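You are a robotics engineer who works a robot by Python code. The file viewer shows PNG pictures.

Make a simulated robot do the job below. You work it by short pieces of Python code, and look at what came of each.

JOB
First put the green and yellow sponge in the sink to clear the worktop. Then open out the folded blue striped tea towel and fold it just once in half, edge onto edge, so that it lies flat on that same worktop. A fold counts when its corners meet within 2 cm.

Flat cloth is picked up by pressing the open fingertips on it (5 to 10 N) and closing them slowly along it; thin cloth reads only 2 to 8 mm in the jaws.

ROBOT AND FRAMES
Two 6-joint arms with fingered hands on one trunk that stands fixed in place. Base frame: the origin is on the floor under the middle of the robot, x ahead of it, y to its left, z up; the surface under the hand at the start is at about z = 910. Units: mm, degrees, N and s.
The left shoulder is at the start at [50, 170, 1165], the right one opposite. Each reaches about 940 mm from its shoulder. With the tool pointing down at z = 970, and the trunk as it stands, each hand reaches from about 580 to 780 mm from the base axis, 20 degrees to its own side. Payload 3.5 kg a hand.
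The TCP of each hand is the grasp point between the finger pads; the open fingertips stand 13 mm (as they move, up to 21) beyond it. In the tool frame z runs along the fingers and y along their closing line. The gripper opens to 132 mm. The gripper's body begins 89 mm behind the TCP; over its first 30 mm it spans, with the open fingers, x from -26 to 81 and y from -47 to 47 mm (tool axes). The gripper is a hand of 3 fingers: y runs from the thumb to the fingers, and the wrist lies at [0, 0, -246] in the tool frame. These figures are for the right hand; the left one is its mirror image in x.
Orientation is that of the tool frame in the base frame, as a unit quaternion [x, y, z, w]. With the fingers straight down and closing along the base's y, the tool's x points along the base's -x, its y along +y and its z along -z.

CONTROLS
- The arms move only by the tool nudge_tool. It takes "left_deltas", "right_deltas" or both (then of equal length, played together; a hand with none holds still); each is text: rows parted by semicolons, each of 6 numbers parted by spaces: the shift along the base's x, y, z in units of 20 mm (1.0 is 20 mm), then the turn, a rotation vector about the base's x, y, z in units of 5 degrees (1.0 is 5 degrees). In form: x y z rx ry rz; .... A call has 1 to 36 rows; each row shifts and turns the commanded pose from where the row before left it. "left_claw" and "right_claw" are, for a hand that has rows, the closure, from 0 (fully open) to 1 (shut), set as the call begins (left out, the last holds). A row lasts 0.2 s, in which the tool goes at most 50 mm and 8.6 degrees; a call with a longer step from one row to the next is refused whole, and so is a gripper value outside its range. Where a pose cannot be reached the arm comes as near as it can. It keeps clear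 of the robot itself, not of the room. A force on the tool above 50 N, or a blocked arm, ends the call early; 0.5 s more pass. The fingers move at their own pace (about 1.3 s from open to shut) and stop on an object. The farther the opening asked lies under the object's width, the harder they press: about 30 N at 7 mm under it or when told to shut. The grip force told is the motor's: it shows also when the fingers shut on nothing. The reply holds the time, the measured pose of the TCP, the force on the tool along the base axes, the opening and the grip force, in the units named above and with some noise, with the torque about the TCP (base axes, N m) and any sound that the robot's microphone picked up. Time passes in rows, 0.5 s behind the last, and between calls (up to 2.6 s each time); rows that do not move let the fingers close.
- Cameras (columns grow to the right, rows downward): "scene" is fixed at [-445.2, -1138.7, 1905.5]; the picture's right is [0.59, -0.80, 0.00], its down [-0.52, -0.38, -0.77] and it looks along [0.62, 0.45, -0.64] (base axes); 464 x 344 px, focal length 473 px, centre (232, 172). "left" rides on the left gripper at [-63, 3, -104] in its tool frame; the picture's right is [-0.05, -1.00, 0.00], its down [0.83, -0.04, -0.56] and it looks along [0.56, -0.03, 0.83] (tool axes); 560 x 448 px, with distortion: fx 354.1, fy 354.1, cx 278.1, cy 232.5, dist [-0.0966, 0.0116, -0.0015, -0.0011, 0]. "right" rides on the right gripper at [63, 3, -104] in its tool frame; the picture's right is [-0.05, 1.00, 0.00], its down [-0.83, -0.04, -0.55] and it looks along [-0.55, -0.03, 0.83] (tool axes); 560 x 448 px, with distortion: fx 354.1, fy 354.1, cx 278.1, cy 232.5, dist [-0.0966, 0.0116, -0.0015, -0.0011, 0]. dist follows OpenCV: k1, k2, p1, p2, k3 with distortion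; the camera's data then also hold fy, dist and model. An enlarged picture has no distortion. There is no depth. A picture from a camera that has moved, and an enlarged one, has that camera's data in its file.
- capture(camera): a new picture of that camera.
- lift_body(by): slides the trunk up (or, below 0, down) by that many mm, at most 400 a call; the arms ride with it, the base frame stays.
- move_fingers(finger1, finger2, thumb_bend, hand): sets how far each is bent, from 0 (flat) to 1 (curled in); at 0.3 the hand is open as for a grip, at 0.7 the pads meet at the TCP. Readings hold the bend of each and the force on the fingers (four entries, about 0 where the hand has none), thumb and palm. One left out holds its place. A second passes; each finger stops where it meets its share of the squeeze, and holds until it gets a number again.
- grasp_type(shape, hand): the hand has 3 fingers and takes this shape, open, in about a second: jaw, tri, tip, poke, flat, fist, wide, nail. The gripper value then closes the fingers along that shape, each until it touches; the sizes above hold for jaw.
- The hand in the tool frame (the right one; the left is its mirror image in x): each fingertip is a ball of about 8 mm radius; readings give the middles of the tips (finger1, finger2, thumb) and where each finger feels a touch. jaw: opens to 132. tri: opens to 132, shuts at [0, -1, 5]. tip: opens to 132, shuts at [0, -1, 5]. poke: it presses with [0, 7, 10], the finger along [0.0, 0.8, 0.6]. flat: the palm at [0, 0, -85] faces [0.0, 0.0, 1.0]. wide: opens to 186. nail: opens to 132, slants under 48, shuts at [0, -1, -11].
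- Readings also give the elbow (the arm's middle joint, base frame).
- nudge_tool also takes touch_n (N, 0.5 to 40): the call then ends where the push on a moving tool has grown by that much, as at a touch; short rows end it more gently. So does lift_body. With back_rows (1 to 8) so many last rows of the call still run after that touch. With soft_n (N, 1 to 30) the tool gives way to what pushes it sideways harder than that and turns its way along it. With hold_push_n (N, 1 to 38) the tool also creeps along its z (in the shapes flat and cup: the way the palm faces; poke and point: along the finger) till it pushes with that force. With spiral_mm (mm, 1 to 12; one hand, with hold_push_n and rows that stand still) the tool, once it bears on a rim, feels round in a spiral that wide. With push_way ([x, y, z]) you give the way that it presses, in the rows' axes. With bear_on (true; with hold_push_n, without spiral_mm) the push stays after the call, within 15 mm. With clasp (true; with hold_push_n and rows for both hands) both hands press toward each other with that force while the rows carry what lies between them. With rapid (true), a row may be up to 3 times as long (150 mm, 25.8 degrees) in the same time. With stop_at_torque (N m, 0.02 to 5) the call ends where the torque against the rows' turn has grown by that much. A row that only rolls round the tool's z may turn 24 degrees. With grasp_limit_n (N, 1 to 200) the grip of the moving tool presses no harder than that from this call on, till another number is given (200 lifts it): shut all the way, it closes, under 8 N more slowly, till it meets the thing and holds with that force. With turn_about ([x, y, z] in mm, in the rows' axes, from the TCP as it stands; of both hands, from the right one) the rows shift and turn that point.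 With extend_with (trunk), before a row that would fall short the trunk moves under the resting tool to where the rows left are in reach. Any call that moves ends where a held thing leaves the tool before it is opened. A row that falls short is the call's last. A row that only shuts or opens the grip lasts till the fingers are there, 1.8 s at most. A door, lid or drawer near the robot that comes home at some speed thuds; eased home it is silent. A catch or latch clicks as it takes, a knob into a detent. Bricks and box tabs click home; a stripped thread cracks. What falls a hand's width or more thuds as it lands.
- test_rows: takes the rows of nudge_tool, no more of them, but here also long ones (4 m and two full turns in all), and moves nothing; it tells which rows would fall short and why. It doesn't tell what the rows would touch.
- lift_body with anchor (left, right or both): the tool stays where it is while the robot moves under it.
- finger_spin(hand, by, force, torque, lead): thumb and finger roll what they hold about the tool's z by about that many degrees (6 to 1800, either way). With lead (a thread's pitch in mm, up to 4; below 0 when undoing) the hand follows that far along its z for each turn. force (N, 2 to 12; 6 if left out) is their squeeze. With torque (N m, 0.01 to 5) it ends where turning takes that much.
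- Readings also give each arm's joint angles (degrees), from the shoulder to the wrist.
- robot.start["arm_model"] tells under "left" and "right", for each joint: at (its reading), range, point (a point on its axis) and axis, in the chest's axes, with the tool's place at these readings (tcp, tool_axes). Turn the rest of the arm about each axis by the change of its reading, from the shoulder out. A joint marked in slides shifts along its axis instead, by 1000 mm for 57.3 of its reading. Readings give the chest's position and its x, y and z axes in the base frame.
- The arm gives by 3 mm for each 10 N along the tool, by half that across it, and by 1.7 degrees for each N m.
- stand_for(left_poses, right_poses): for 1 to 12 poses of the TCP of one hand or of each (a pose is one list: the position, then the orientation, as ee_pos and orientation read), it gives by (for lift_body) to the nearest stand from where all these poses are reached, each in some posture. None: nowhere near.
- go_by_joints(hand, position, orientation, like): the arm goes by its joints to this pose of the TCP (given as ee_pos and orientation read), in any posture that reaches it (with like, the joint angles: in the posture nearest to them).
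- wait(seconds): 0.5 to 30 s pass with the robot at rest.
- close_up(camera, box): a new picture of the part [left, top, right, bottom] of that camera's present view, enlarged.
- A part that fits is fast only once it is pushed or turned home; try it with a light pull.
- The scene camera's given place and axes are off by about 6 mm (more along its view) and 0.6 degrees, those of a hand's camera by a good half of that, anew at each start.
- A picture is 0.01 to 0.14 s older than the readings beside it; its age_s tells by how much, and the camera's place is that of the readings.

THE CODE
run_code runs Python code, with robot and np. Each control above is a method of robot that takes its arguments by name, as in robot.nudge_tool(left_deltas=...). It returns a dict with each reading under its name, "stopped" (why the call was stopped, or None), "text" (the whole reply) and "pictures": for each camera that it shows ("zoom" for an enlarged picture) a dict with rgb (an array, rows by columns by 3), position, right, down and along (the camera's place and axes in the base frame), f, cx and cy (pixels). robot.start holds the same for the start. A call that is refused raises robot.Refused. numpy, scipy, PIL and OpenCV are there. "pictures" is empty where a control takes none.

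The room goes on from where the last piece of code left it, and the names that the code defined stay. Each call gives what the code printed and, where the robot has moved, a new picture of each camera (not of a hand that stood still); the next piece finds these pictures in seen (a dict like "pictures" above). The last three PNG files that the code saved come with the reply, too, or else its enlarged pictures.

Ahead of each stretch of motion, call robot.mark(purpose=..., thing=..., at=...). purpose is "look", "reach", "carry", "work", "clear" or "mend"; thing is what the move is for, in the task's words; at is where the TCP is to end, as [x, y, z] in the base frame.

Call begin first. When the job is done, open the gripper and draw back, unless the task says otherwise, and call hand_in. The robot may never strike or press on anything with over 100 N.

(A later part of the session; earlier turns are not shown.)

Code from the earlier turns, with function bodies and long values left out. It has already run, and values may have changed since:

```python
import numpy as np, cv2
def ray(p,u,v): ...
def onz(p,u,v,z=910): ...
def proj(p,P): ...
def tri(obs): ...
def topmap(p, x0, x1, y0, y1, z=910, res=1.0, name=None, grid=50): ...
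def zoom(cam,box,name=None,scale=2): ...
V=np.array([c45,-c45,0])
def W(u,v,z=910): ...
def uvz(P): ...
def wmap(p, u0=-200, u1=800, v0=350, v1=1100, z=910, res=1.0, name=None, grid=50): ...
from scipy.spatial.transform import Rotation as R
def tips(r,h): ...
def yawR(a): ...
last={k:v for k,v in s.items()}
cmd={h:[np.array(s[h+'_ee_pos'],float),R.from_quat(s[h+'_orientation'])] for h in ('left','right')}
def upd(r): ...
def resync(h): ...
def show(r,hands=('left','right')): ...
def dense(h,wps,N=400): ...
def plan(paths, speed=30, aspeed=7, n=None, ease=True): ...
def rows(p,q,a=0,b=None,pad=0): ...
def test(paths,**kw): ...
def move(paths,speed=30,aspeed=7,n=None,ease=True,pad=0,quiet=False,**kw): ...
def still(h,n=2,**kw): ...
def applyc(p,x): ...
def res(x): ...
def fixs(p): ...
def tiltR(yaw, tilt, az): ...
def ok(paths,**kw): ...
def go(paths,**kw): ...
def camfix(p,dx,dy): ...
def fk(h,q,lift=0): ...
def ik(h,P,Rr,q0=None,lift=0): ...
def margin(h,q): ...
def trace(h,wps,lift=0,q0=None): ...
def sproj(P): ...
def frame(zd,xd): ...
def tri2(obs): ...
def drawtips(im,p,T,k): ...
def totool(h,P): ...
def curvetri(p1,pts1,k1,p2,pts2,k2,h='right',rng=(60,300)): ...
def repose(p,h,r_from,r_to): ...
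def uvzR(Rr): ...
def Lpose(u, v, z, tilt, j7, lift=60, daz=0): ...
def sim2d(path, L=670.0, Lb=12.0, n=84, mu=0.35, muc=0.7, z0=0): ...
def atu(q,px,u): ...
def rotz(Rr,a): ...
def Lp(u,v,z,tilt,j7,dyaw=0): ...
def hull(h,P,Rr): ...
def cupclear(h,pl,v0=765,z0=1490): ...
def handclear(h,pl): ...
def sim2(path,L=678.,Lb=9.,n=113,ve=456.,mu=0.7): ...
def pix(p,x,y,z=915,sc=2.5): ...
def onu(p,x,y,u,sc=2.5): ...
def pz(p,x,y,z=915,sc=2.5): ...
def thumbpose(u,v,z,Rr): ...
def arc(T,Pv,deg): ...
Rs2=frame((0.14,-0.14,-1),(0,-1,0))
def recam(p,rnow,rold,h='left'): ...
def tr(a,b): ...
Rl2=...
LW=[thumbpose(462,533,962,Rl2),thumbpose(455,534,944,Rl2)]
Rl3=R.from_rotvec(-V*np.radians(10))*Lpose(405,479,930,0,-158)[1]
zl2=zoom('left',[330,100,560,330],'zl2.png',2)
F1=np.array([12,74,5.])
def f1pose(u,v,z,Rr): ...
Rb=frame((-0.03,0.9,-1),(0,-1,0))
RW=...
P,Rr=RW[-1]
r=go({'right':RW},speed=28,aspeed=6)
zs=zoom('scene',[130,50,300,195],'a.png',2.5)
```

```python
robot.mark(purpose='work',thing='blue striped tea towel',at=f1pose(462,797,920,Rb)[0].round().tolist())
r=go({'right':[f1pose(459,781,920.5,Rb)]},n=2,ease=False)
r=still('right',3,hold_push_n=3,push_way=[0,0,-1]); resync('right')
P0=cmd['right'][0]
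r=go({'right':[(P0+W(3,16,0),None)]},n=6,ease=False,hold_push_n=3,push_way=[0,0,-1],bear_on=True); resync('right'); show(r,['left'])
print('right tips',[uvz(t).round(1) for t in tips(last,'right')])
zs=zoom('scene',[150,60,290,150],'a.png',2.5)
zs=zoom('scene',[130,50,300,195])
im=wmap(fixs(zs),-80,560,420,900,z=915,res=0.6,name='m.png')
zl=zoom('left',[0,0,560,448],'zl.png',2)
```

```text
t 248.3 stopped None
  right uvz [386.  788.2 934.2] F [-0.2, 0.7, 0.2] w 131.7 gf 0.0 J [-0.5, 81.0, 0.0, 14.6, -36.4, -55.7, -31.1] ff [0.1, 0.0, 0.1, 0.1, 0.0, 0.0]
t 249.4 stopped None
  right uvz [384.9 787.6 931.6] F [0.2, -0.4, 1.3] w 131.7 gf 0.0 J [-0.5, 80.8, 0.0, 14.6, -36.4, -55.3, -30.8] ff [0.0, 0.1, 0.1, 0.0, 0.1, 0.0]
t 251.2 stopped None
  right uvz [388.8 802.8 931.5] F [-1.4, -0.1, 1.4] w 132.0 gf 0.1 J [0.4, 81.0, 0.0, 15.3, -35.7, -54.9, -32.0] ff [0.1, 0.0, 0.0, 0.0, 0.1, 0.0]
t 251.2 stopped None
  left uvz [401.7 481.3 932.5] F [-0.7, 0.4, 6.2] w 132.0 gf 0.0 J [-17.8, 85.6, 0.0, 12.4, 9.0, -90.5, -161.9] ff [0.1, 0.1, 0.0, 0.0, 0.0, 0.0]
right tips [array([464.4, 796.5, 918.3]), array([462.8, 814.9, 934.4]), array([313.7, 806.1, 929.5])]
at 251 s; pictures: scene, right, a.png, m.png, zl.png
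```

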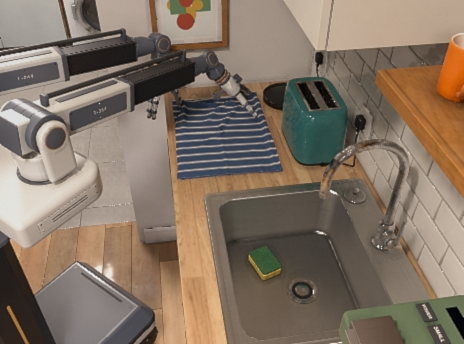

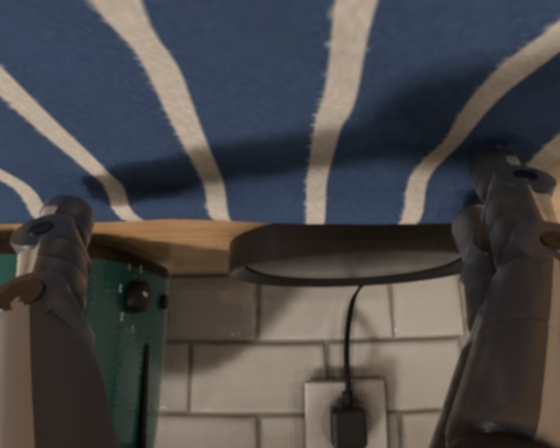

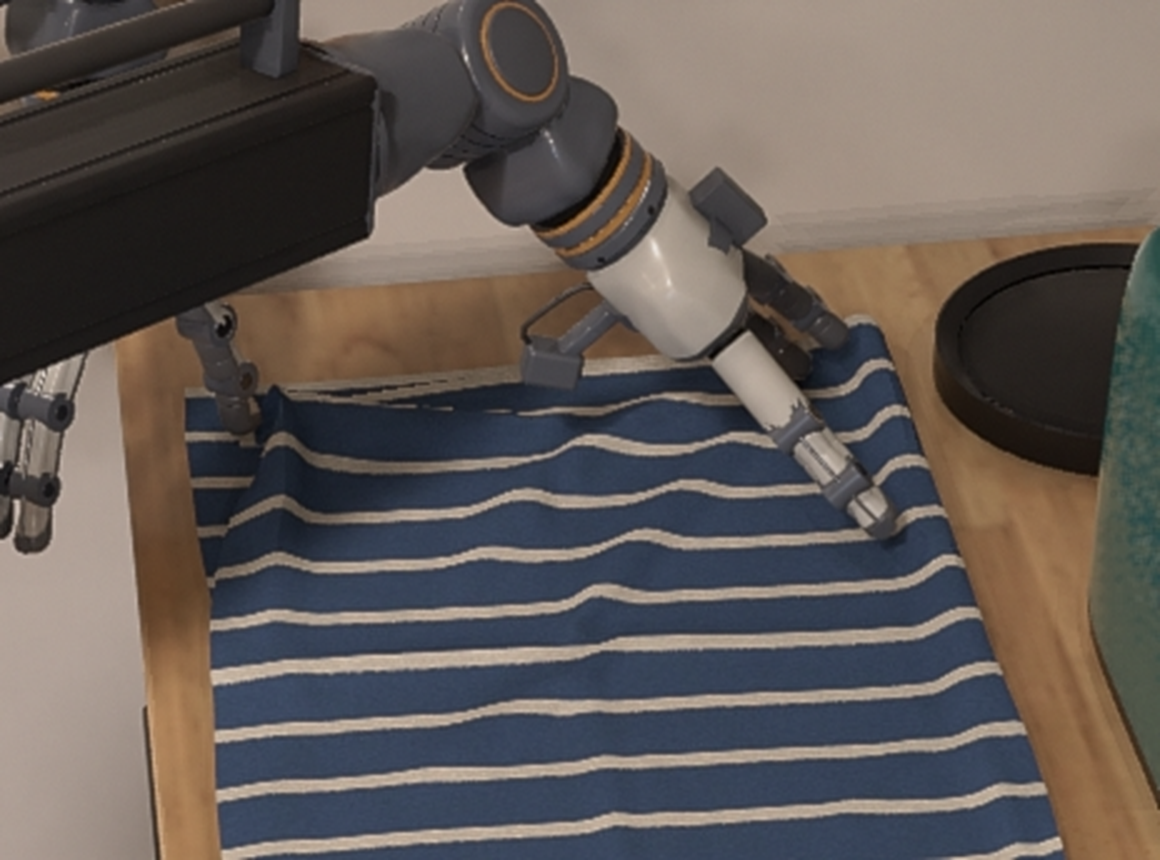

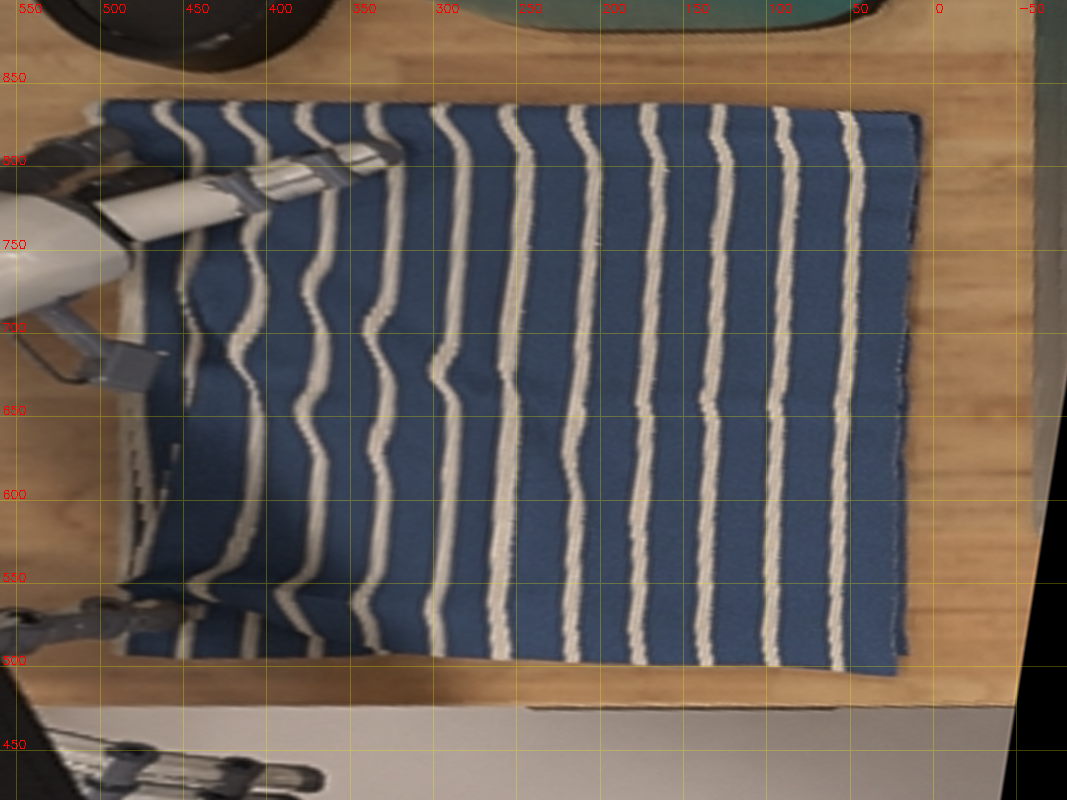

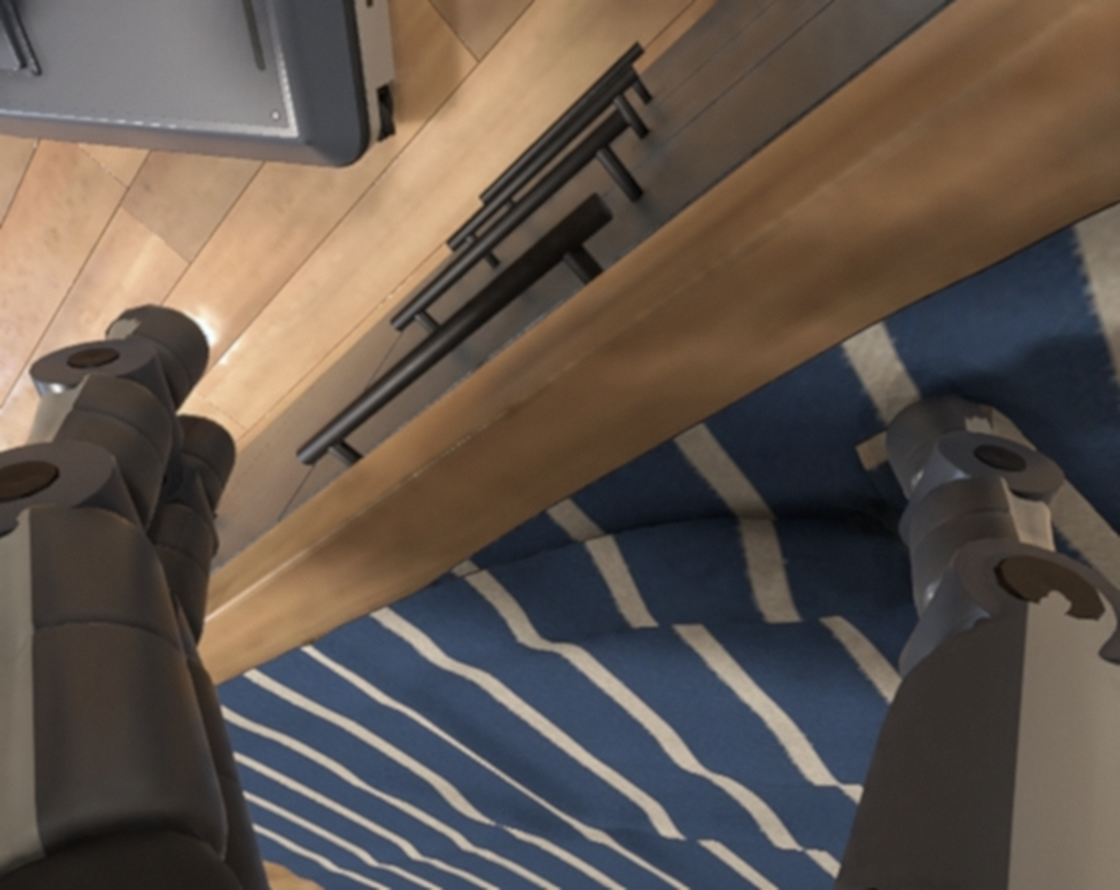

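```python
r=still('right',3,hold_push_n=7,push_way=[0,0,-1],bear_on=True); resync('right'); resync('left')
P0=cmd['left'][0]
robot.mark(purpose='work',thing='blue striped tea towel',at=(P0+W(6,-16,0)).round().tolist())
r=go({'left':[(P0+W(6,-16,0),None)]},n=6,ease=False,pad=3,hold_push_n=3,push_way=[0,0,-1],bear_on=True); resync('left'); show(r,['right'])
print([l for l in r['text'].split('\n') if 'mean' in l or 'press' in l])
print('left tips',[uvz(t).round(1) for t in tips(last,'left')])
zs=zoom('scene',[160,70,240,130],'a.png',2.5)
zl=zoom('left',[0,0,560,448],'zl.png',2)
zl2=zoom('left',[330,100,560,330],'zl2.png',2)
```

```text
t 252.3 stopped None
  right uvz [388.1 803.4 930.6] F [0.5, 1.1, 5.0] w 131.3 gf 0.1 J [0.4, 80.8, 0.0, 15.3, -35.8, -54.6, -31.6] ff [0.0, 0.0, 0.0, 0.0, 0.0, 0.0]
t 254.3 stopped None
  left uvz [407.6 465.3 932.7] F [0.9, -2.1, 2.4] w 131.9 gf 0.1 J [-16.7, 85.6, 0.0, 11.9, 9.0, -90.8, -163.1] ff [0.0, 0.0, 0.0, 0.0, 0.1, 0.1]
t 254.3 stopped None
  right uvz [388.5 803.4 930.2] F [-0.3, 1.3, 5.9] w 131.4 gf 0.0 J [0.4, 80.8, 0.0, 15.2, -35.6, -54.3, -31.6] ff [0.0, 0.1, 0.0, 0.1, 0.0, 0.0]
['left_mean force: [0.72, -1.87, 3.19]', 'left_still pressing with: 3', 'right_mean force: [-0.77, 0.89, 7.28]', 'right_still pressing with: 7']
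left tips [array([363. , 404.5, 936.8]), array([346.3, 421.9, 939. ]), array([459.9, 518.7, 918.8])]
at 254 s; pictures: scene, left, a.png, zl.png, zl2.png
```

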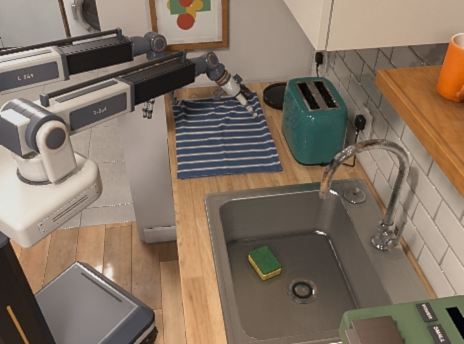

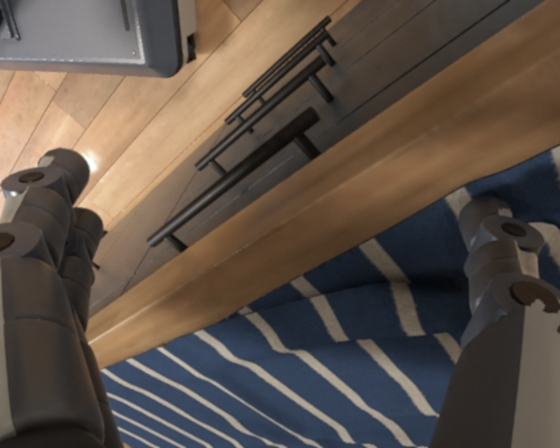

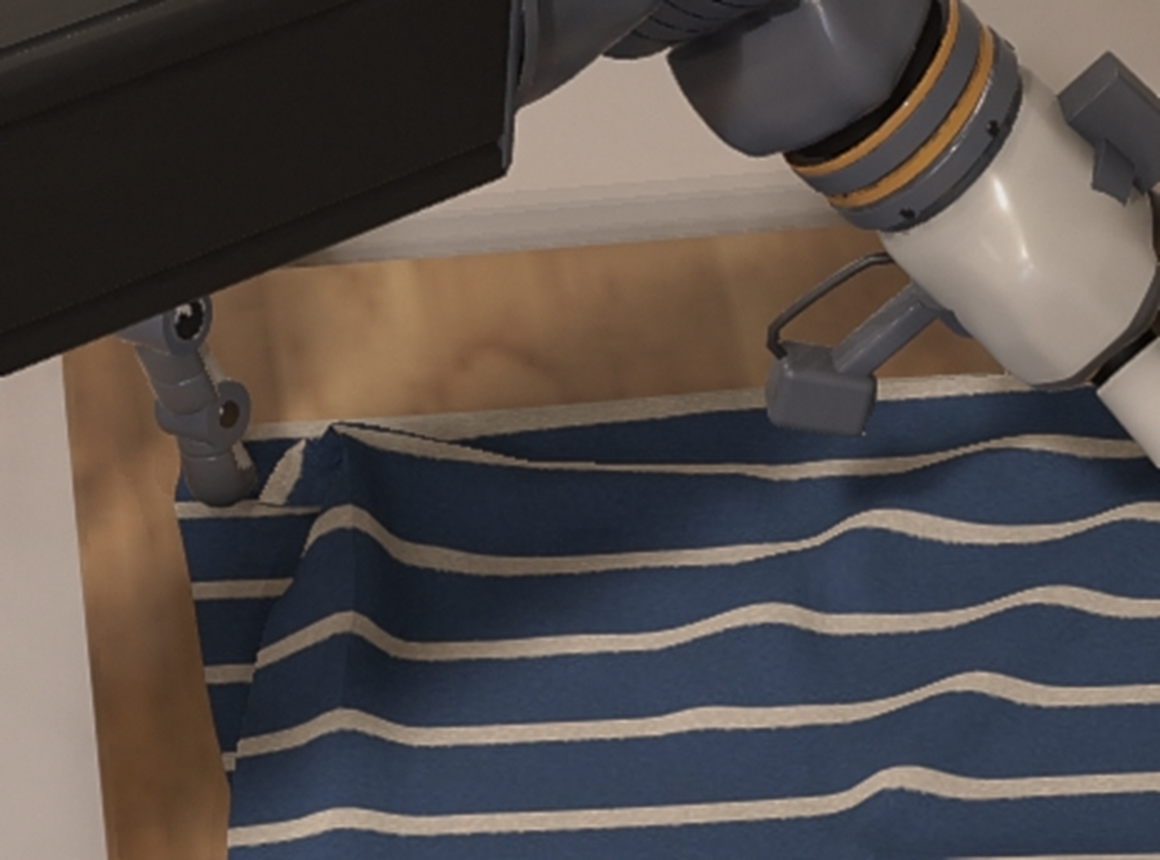

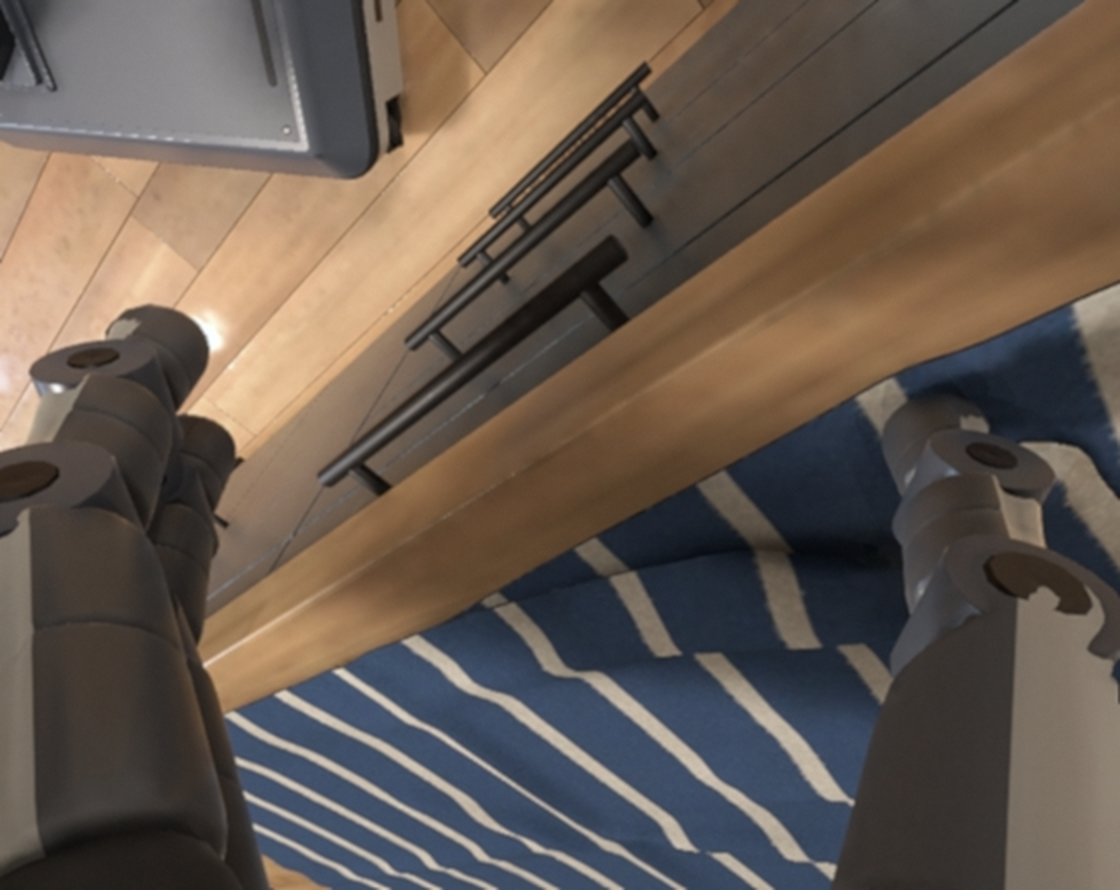

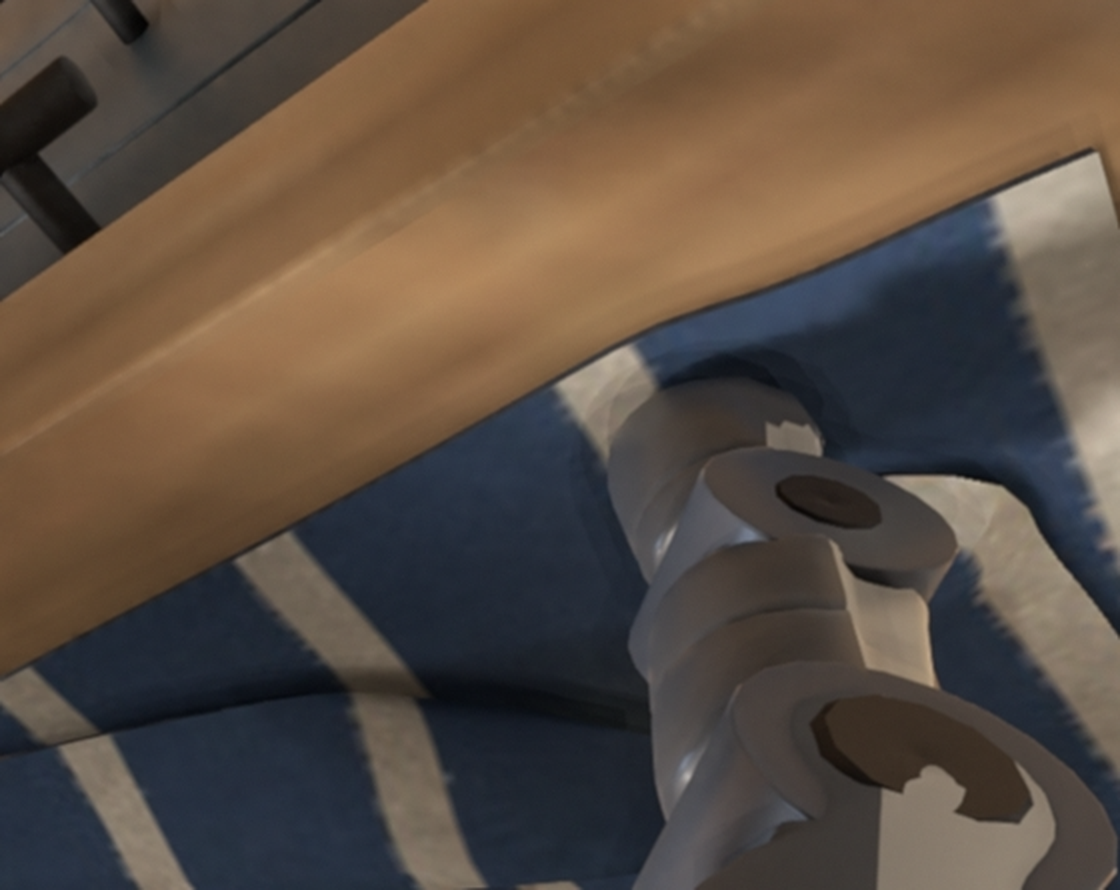

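```python
z3=zoom('scene',[168,94,198,118],'z3.png',2.5)
f3=fixs(z3)
print(proj(f3,np.array([W(444,535,917),W(470,530,928),W(455,555,933),W(496,503,915),W(416,537,917)]))*2.5)
zl2=zoom('left',[400,170,560,330],'zl2.png',2)
```

```text
[[477.09255694 410.13900635]
 [405.52780944 197.23443048]
 [646.35401846 211.33109938]
 [149.5292277  195.03829485]
 [515.3675611  550.61975707]]
at 254 s; pictures: z3.png, zl2.png
```

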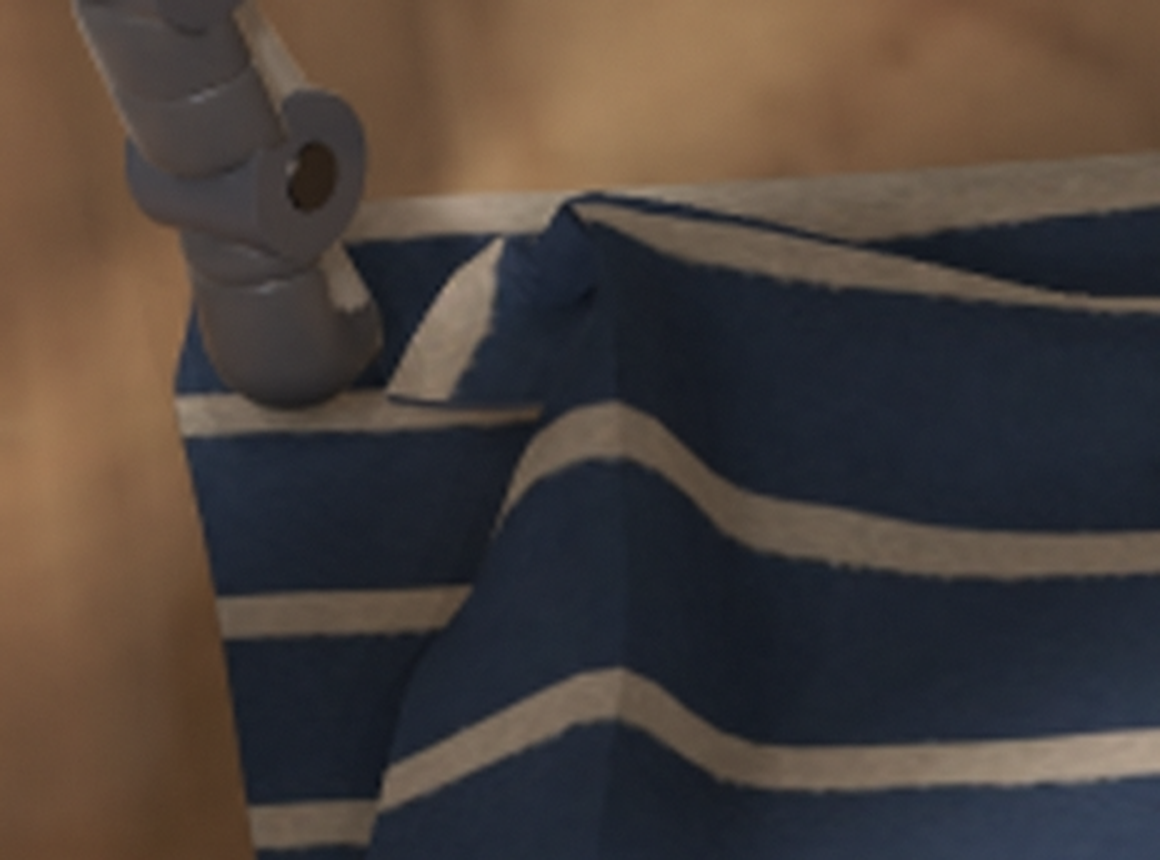

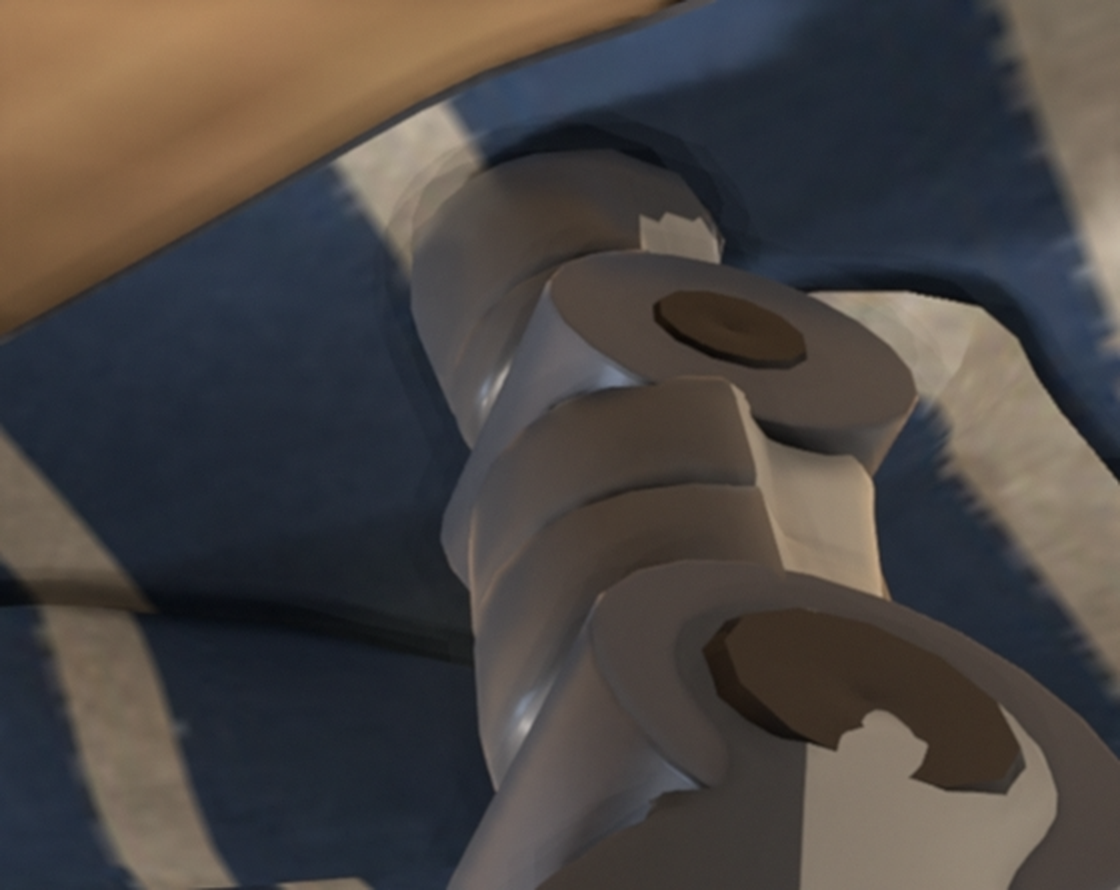

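```python
resync('left'); resync('right')
RW=[(cmd['right'][0]+W(0,-3,22),Rb),(W(260,690,995),frame((0.05,0.35,-1),(0,-1,0))),thumbpose(62,530,945,Rs2),thumbpose(60,521,921,Rs2)]
LW=[(cmd['left'][0]+W(-1,3,14),Rl3),thumbpose(462,524,950,Rl3),thumbpose(466,530,956,Rl3),thumbpose(468,533,956,Rl3)]
robot.mark(purpose='mend',thing='blue striped tea towel',at=RW[-1][0].round().tolist())
r=go({'right':RW,'left':LW},speed=28,aspeed=6)
r=still('right',4,hold_push_n=7,push_way=[0,0,-1],bear_on=True); resync('right')
print('right tips',[uvz(t).round(1) for t in tips(last,'right')]);print('left tips',[uvz(t).round(1) for t in tips(last,'left')])
zl=zoom('left',[0,0,560,448],'zl.png',2)
zl2=zoom('left',[330,100,560,330],'zl2.png',2)
zs=zoom('scene',[130,50,300,195],'a.png',2.5)
```

```text
t 258.4 stopped None
  right uvz [133.6 521.4 934.3] F [-0.3, 0.1, 0.6] w 131.8 gf 0.2 J [19.8, 83.9, 0.0, 1.3, 9.8, -88.2, -66.4] ff [0.0, 0.0, 0.0, 0.0, 0.0, 0.1]
  left uvz [414.9 478.8 968. ] F [0.3, -1.1, 0.3] w 131.2 gf 0.2 J [-16.7, 88.8, 0.0, 12.7, 9.0, -94.0, -161.9] ff [0.1, 0.1, 0.0, 0.1, 0.0, 0.1]
t 259.5 stopped None
  right uvz [134.9 519.9 931.6] F [0.6, 0.9, 5.1] w 131.8 gf 0.2 J [19.4, 83.6, 0.0, 1.4, 9.2, -88.2, -66.0] ff [0.1, 0.0, 0.1, 0.0, 0.1, 0.0]
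right tips [array([208.8, 506.8, 936.5]), array([209.1, 530.7, 933.4]), array([ 59.8, 520.5, 919.2])]
left tips [array([369.5, 418.4, 972. ]), array([353.1, 436.1, 974.2]), array([468.2, 531.1, 954. ])]
at 260 s; pictures: scene, right, left, zl.png, zl2.png, a.png
```

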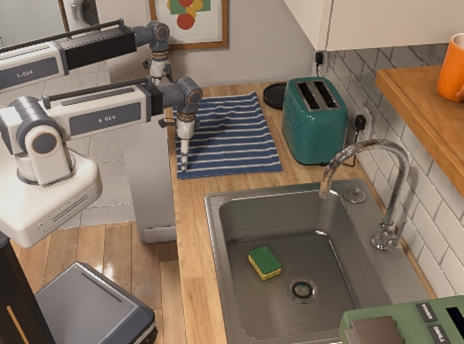

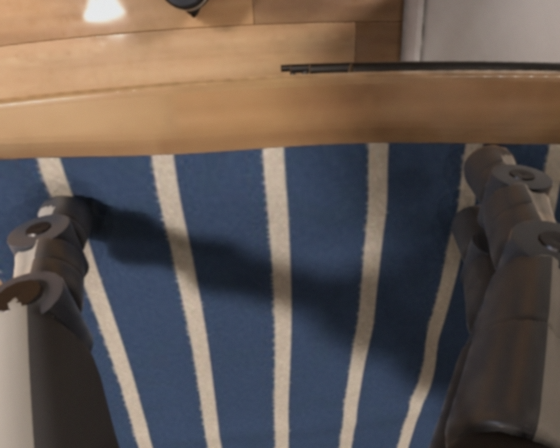

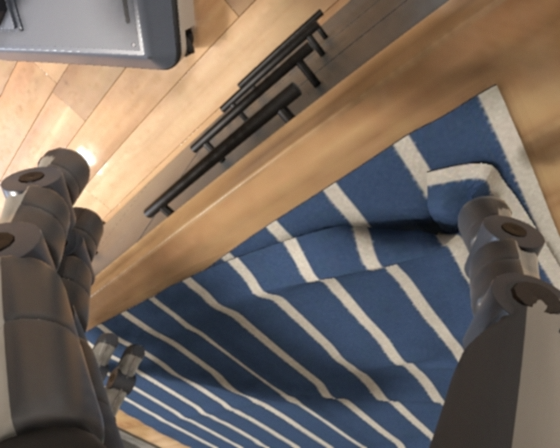

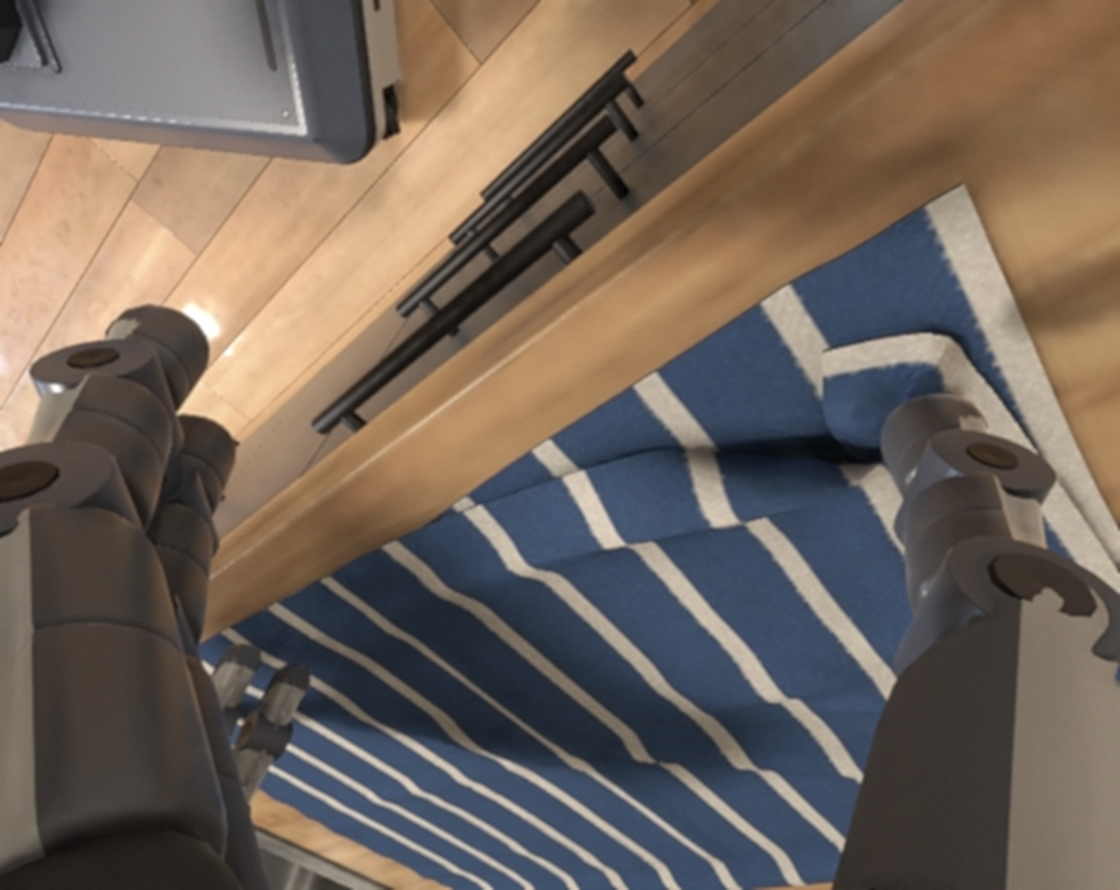

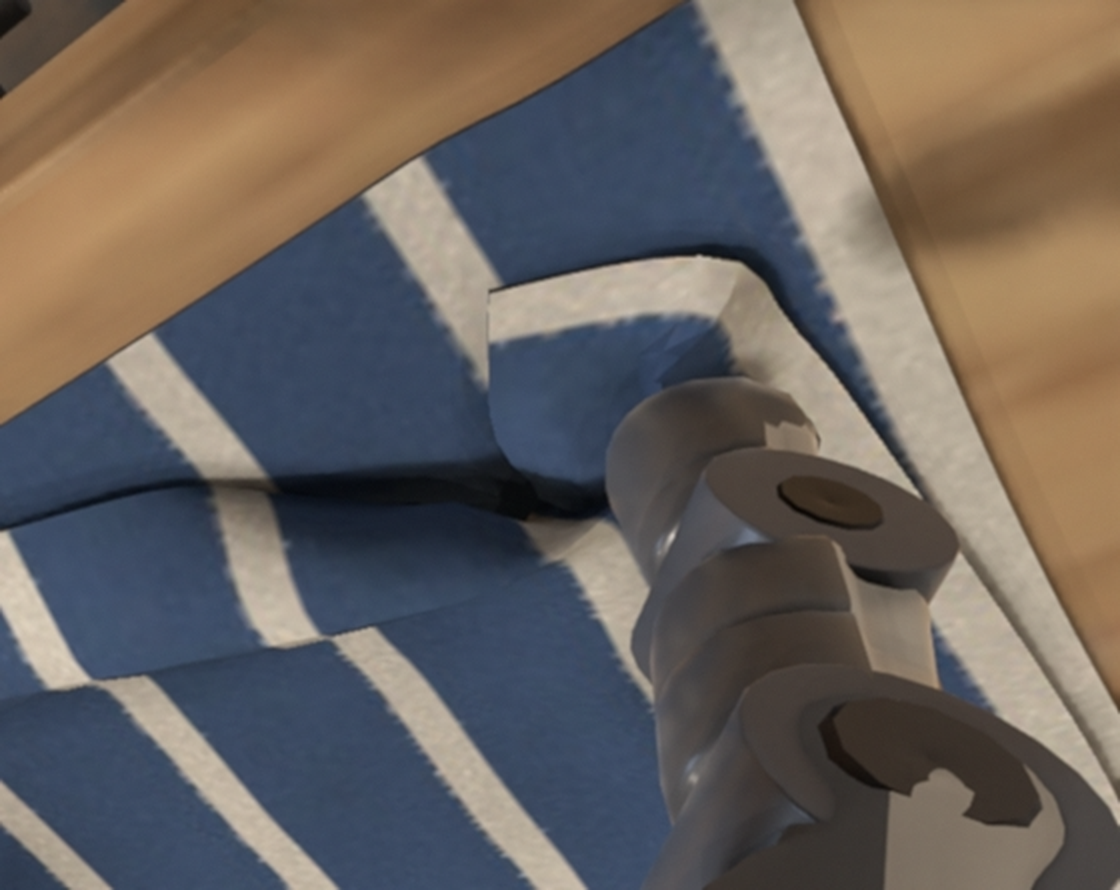

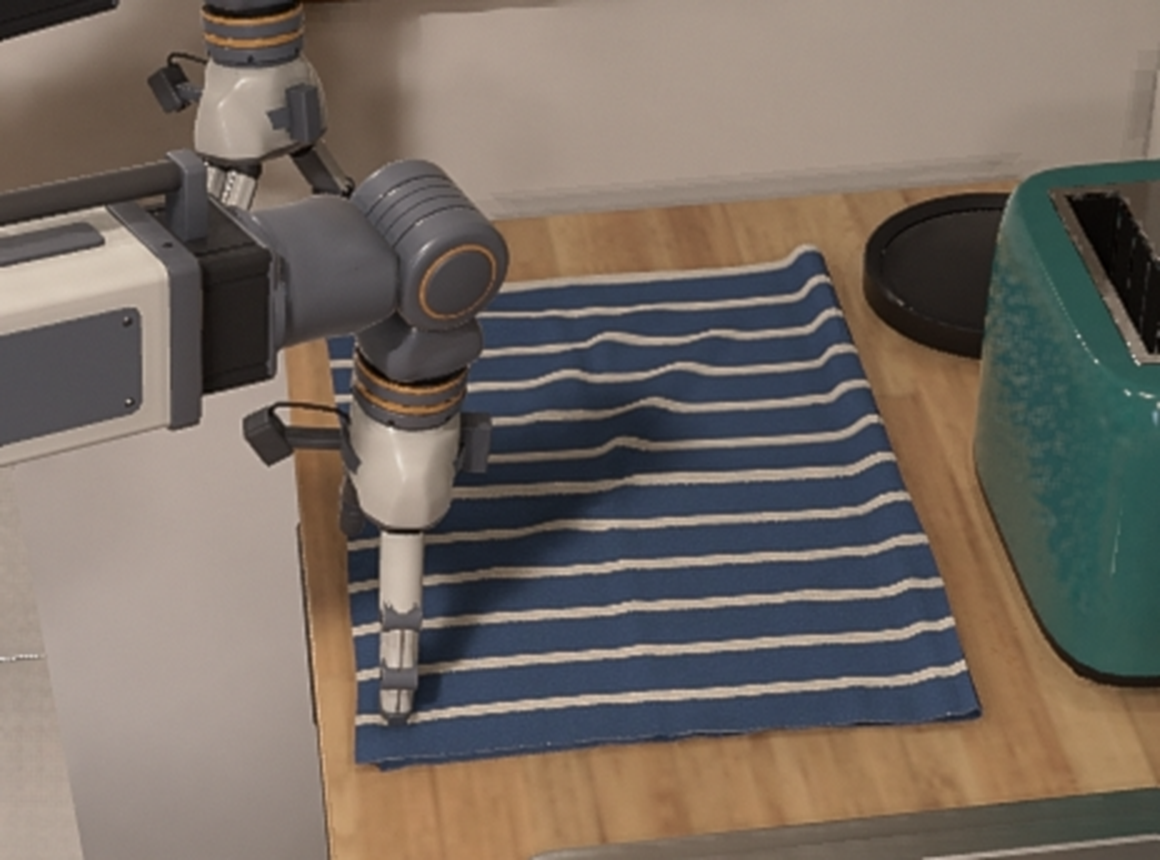

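```python
for n,(x,y,z) in dict(C=(489,290,917),K=(740,262,922),K2=(700,257,921),S=(492,430,917),S2=(530,478,919),mid=(570,375,921),mid2=(600,380,923),hem2=(550,520,928),hem3=(240,489,917),b2=(395,172,914)).items():
    print(n,uvz(onz(zl2,x/2,y/2,z)).round(1))
print('bcorner',uvz(onz(zl,962/2,184/2,914)).round(1),'edge',uvz(onz(zl,1100/2,500/2,914)).round(1))
im=wmap(zl,330,540,470,700,z=917,res=0.25,name='ml.png',grid=20)
print(proj(zl2,tips(last,'left'))[2]*2)
```

```text
C [459.1 523.  917. ]
K [482.9 532.6 922. ]
K2 [479.8 530.2 921. ]
S [449.9 542.5 917. ]
S2 [450.7 550.9 919. ]
mid [461.8 537.  921. ]
mid2 [464.5 538.2 923. ]
hem2 [451.3 551.  928. ]
hem3 [417.8 532.3 917. ]
b2 [457.5 504.1 914. ]
bcorner [498.3 505.5 914. ] edge [496.1 611.8 914. ]
[684.30817771 488.95277354]
at 260 s; pictures: ml.png
```

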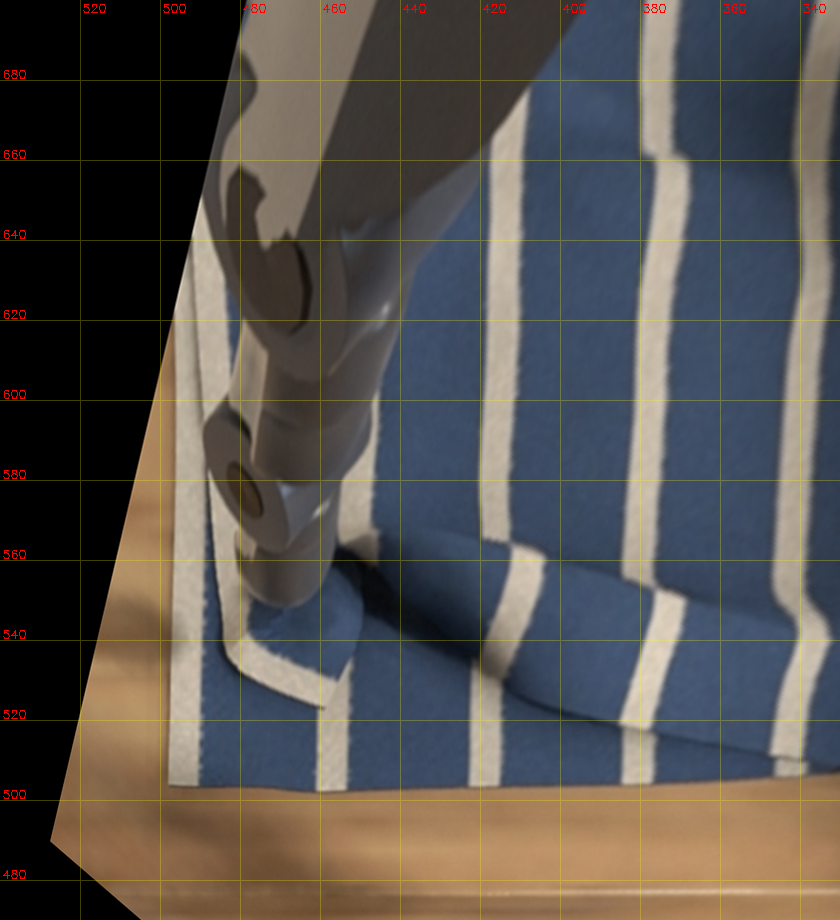

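```python
robot.mark(purpose='work',thing='blue striped tea towel',at=thumbpose(487,522,919,Rl3)[0].round().tolist())
r=go({'left':[thumbpose(463,538,938,Rl3),thumbpose(463,539,921,Rl3)]},n=5,ease=False)
r=still('left',3,hold_push_n=3,push_way=[0,0,-1]); resync('left')
print('left tips',[uvz(t).round(1) for t in tips(last,'left')])
z0=zoom('left',[330,100,560,330],'z0.png',2)
P0=cmd['left'][0]
r=go({'left':[(P0+W(12,-6,0),None),(P0+W(25,-16,0),None)]},n=10,ease=False,pad=3,hold_push_n=3,push_way=[0,0,-1],bear_on=True); resync('left'); show(r,['right'])
print([l for l in r['text'].split('\n') if 'mean' in l or 'press' in l])
print('left tips',[uvz(t).round(1) for t in tips(last,'left')])
zl=zoom('left',[0,0,560,448],'zl.png',2)
zl2=zoom('left',[330,100,560,330],'zl2.png',2)
```

```text
t 261.0 stopped None
  left uvz [411.2 485.6 933.8] F [-0.8, -0.4, 3.2] w 131.1 gf 0.0 J [-17.3, 85.7, 0.0, 12.9, 9.0, -90.5, -161.9] ff [0.0, 0.0, 0.1, 0.0, 0.1, 0.1]
t 261.9 stopped None
  left uvz [411.2 485.4 933.7] F [-0.5, -0.4, 3.4] w 131.1 gf 0.1 J [-17.3, 85.7, 0.0, 12.9, 9.0, -90.5, -162.0] ff [0.0, 0.0, 0.0, 0.1, 0.0, 0.0]
left tips [array([365.9, 425.2, 937.2]), array([349.4, 442.8, 939.4]), array([464.3, 538.3, 920.4])]
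t 264.7 stopped None
  left uvz [435.2 469.6 933.8] F [-0.4, -1.5, 3.7] w 131.7 gf 0.2 J [-14.7, 85.7, 0.0, 12.8, 8.8, -90.9, -164.7] ff [0.0, 0.1, 0.0, 0.0, 0.1, 0.1]
t 264.7 stopped None
  right uvz [134.4 519.9 931.3] F [0.6, 0.0, 7.3] w 132.1 gf 0.1 J [19.3, 83.6, 0.0, 1.4, 9.0, -88.2, -65.9] ff [0.0, 0.0, 0.1, 0.0, 0.0, 0.0]
['left_mean force: [-1.14, -1.87, 3.85]', 'left_still pressing with: 3', 'right_mean force: [0.93, -0.42, 7.07]', 'right_still pressing with: 7']
left tips [array([390.1, 409.1, 937.3]), array([373.6, 426.7, 939.6]), array([487. , 521.7, 919.7])]
at 265 s; pictures: scene, left, z0.png, zl.png, zl2.png
```

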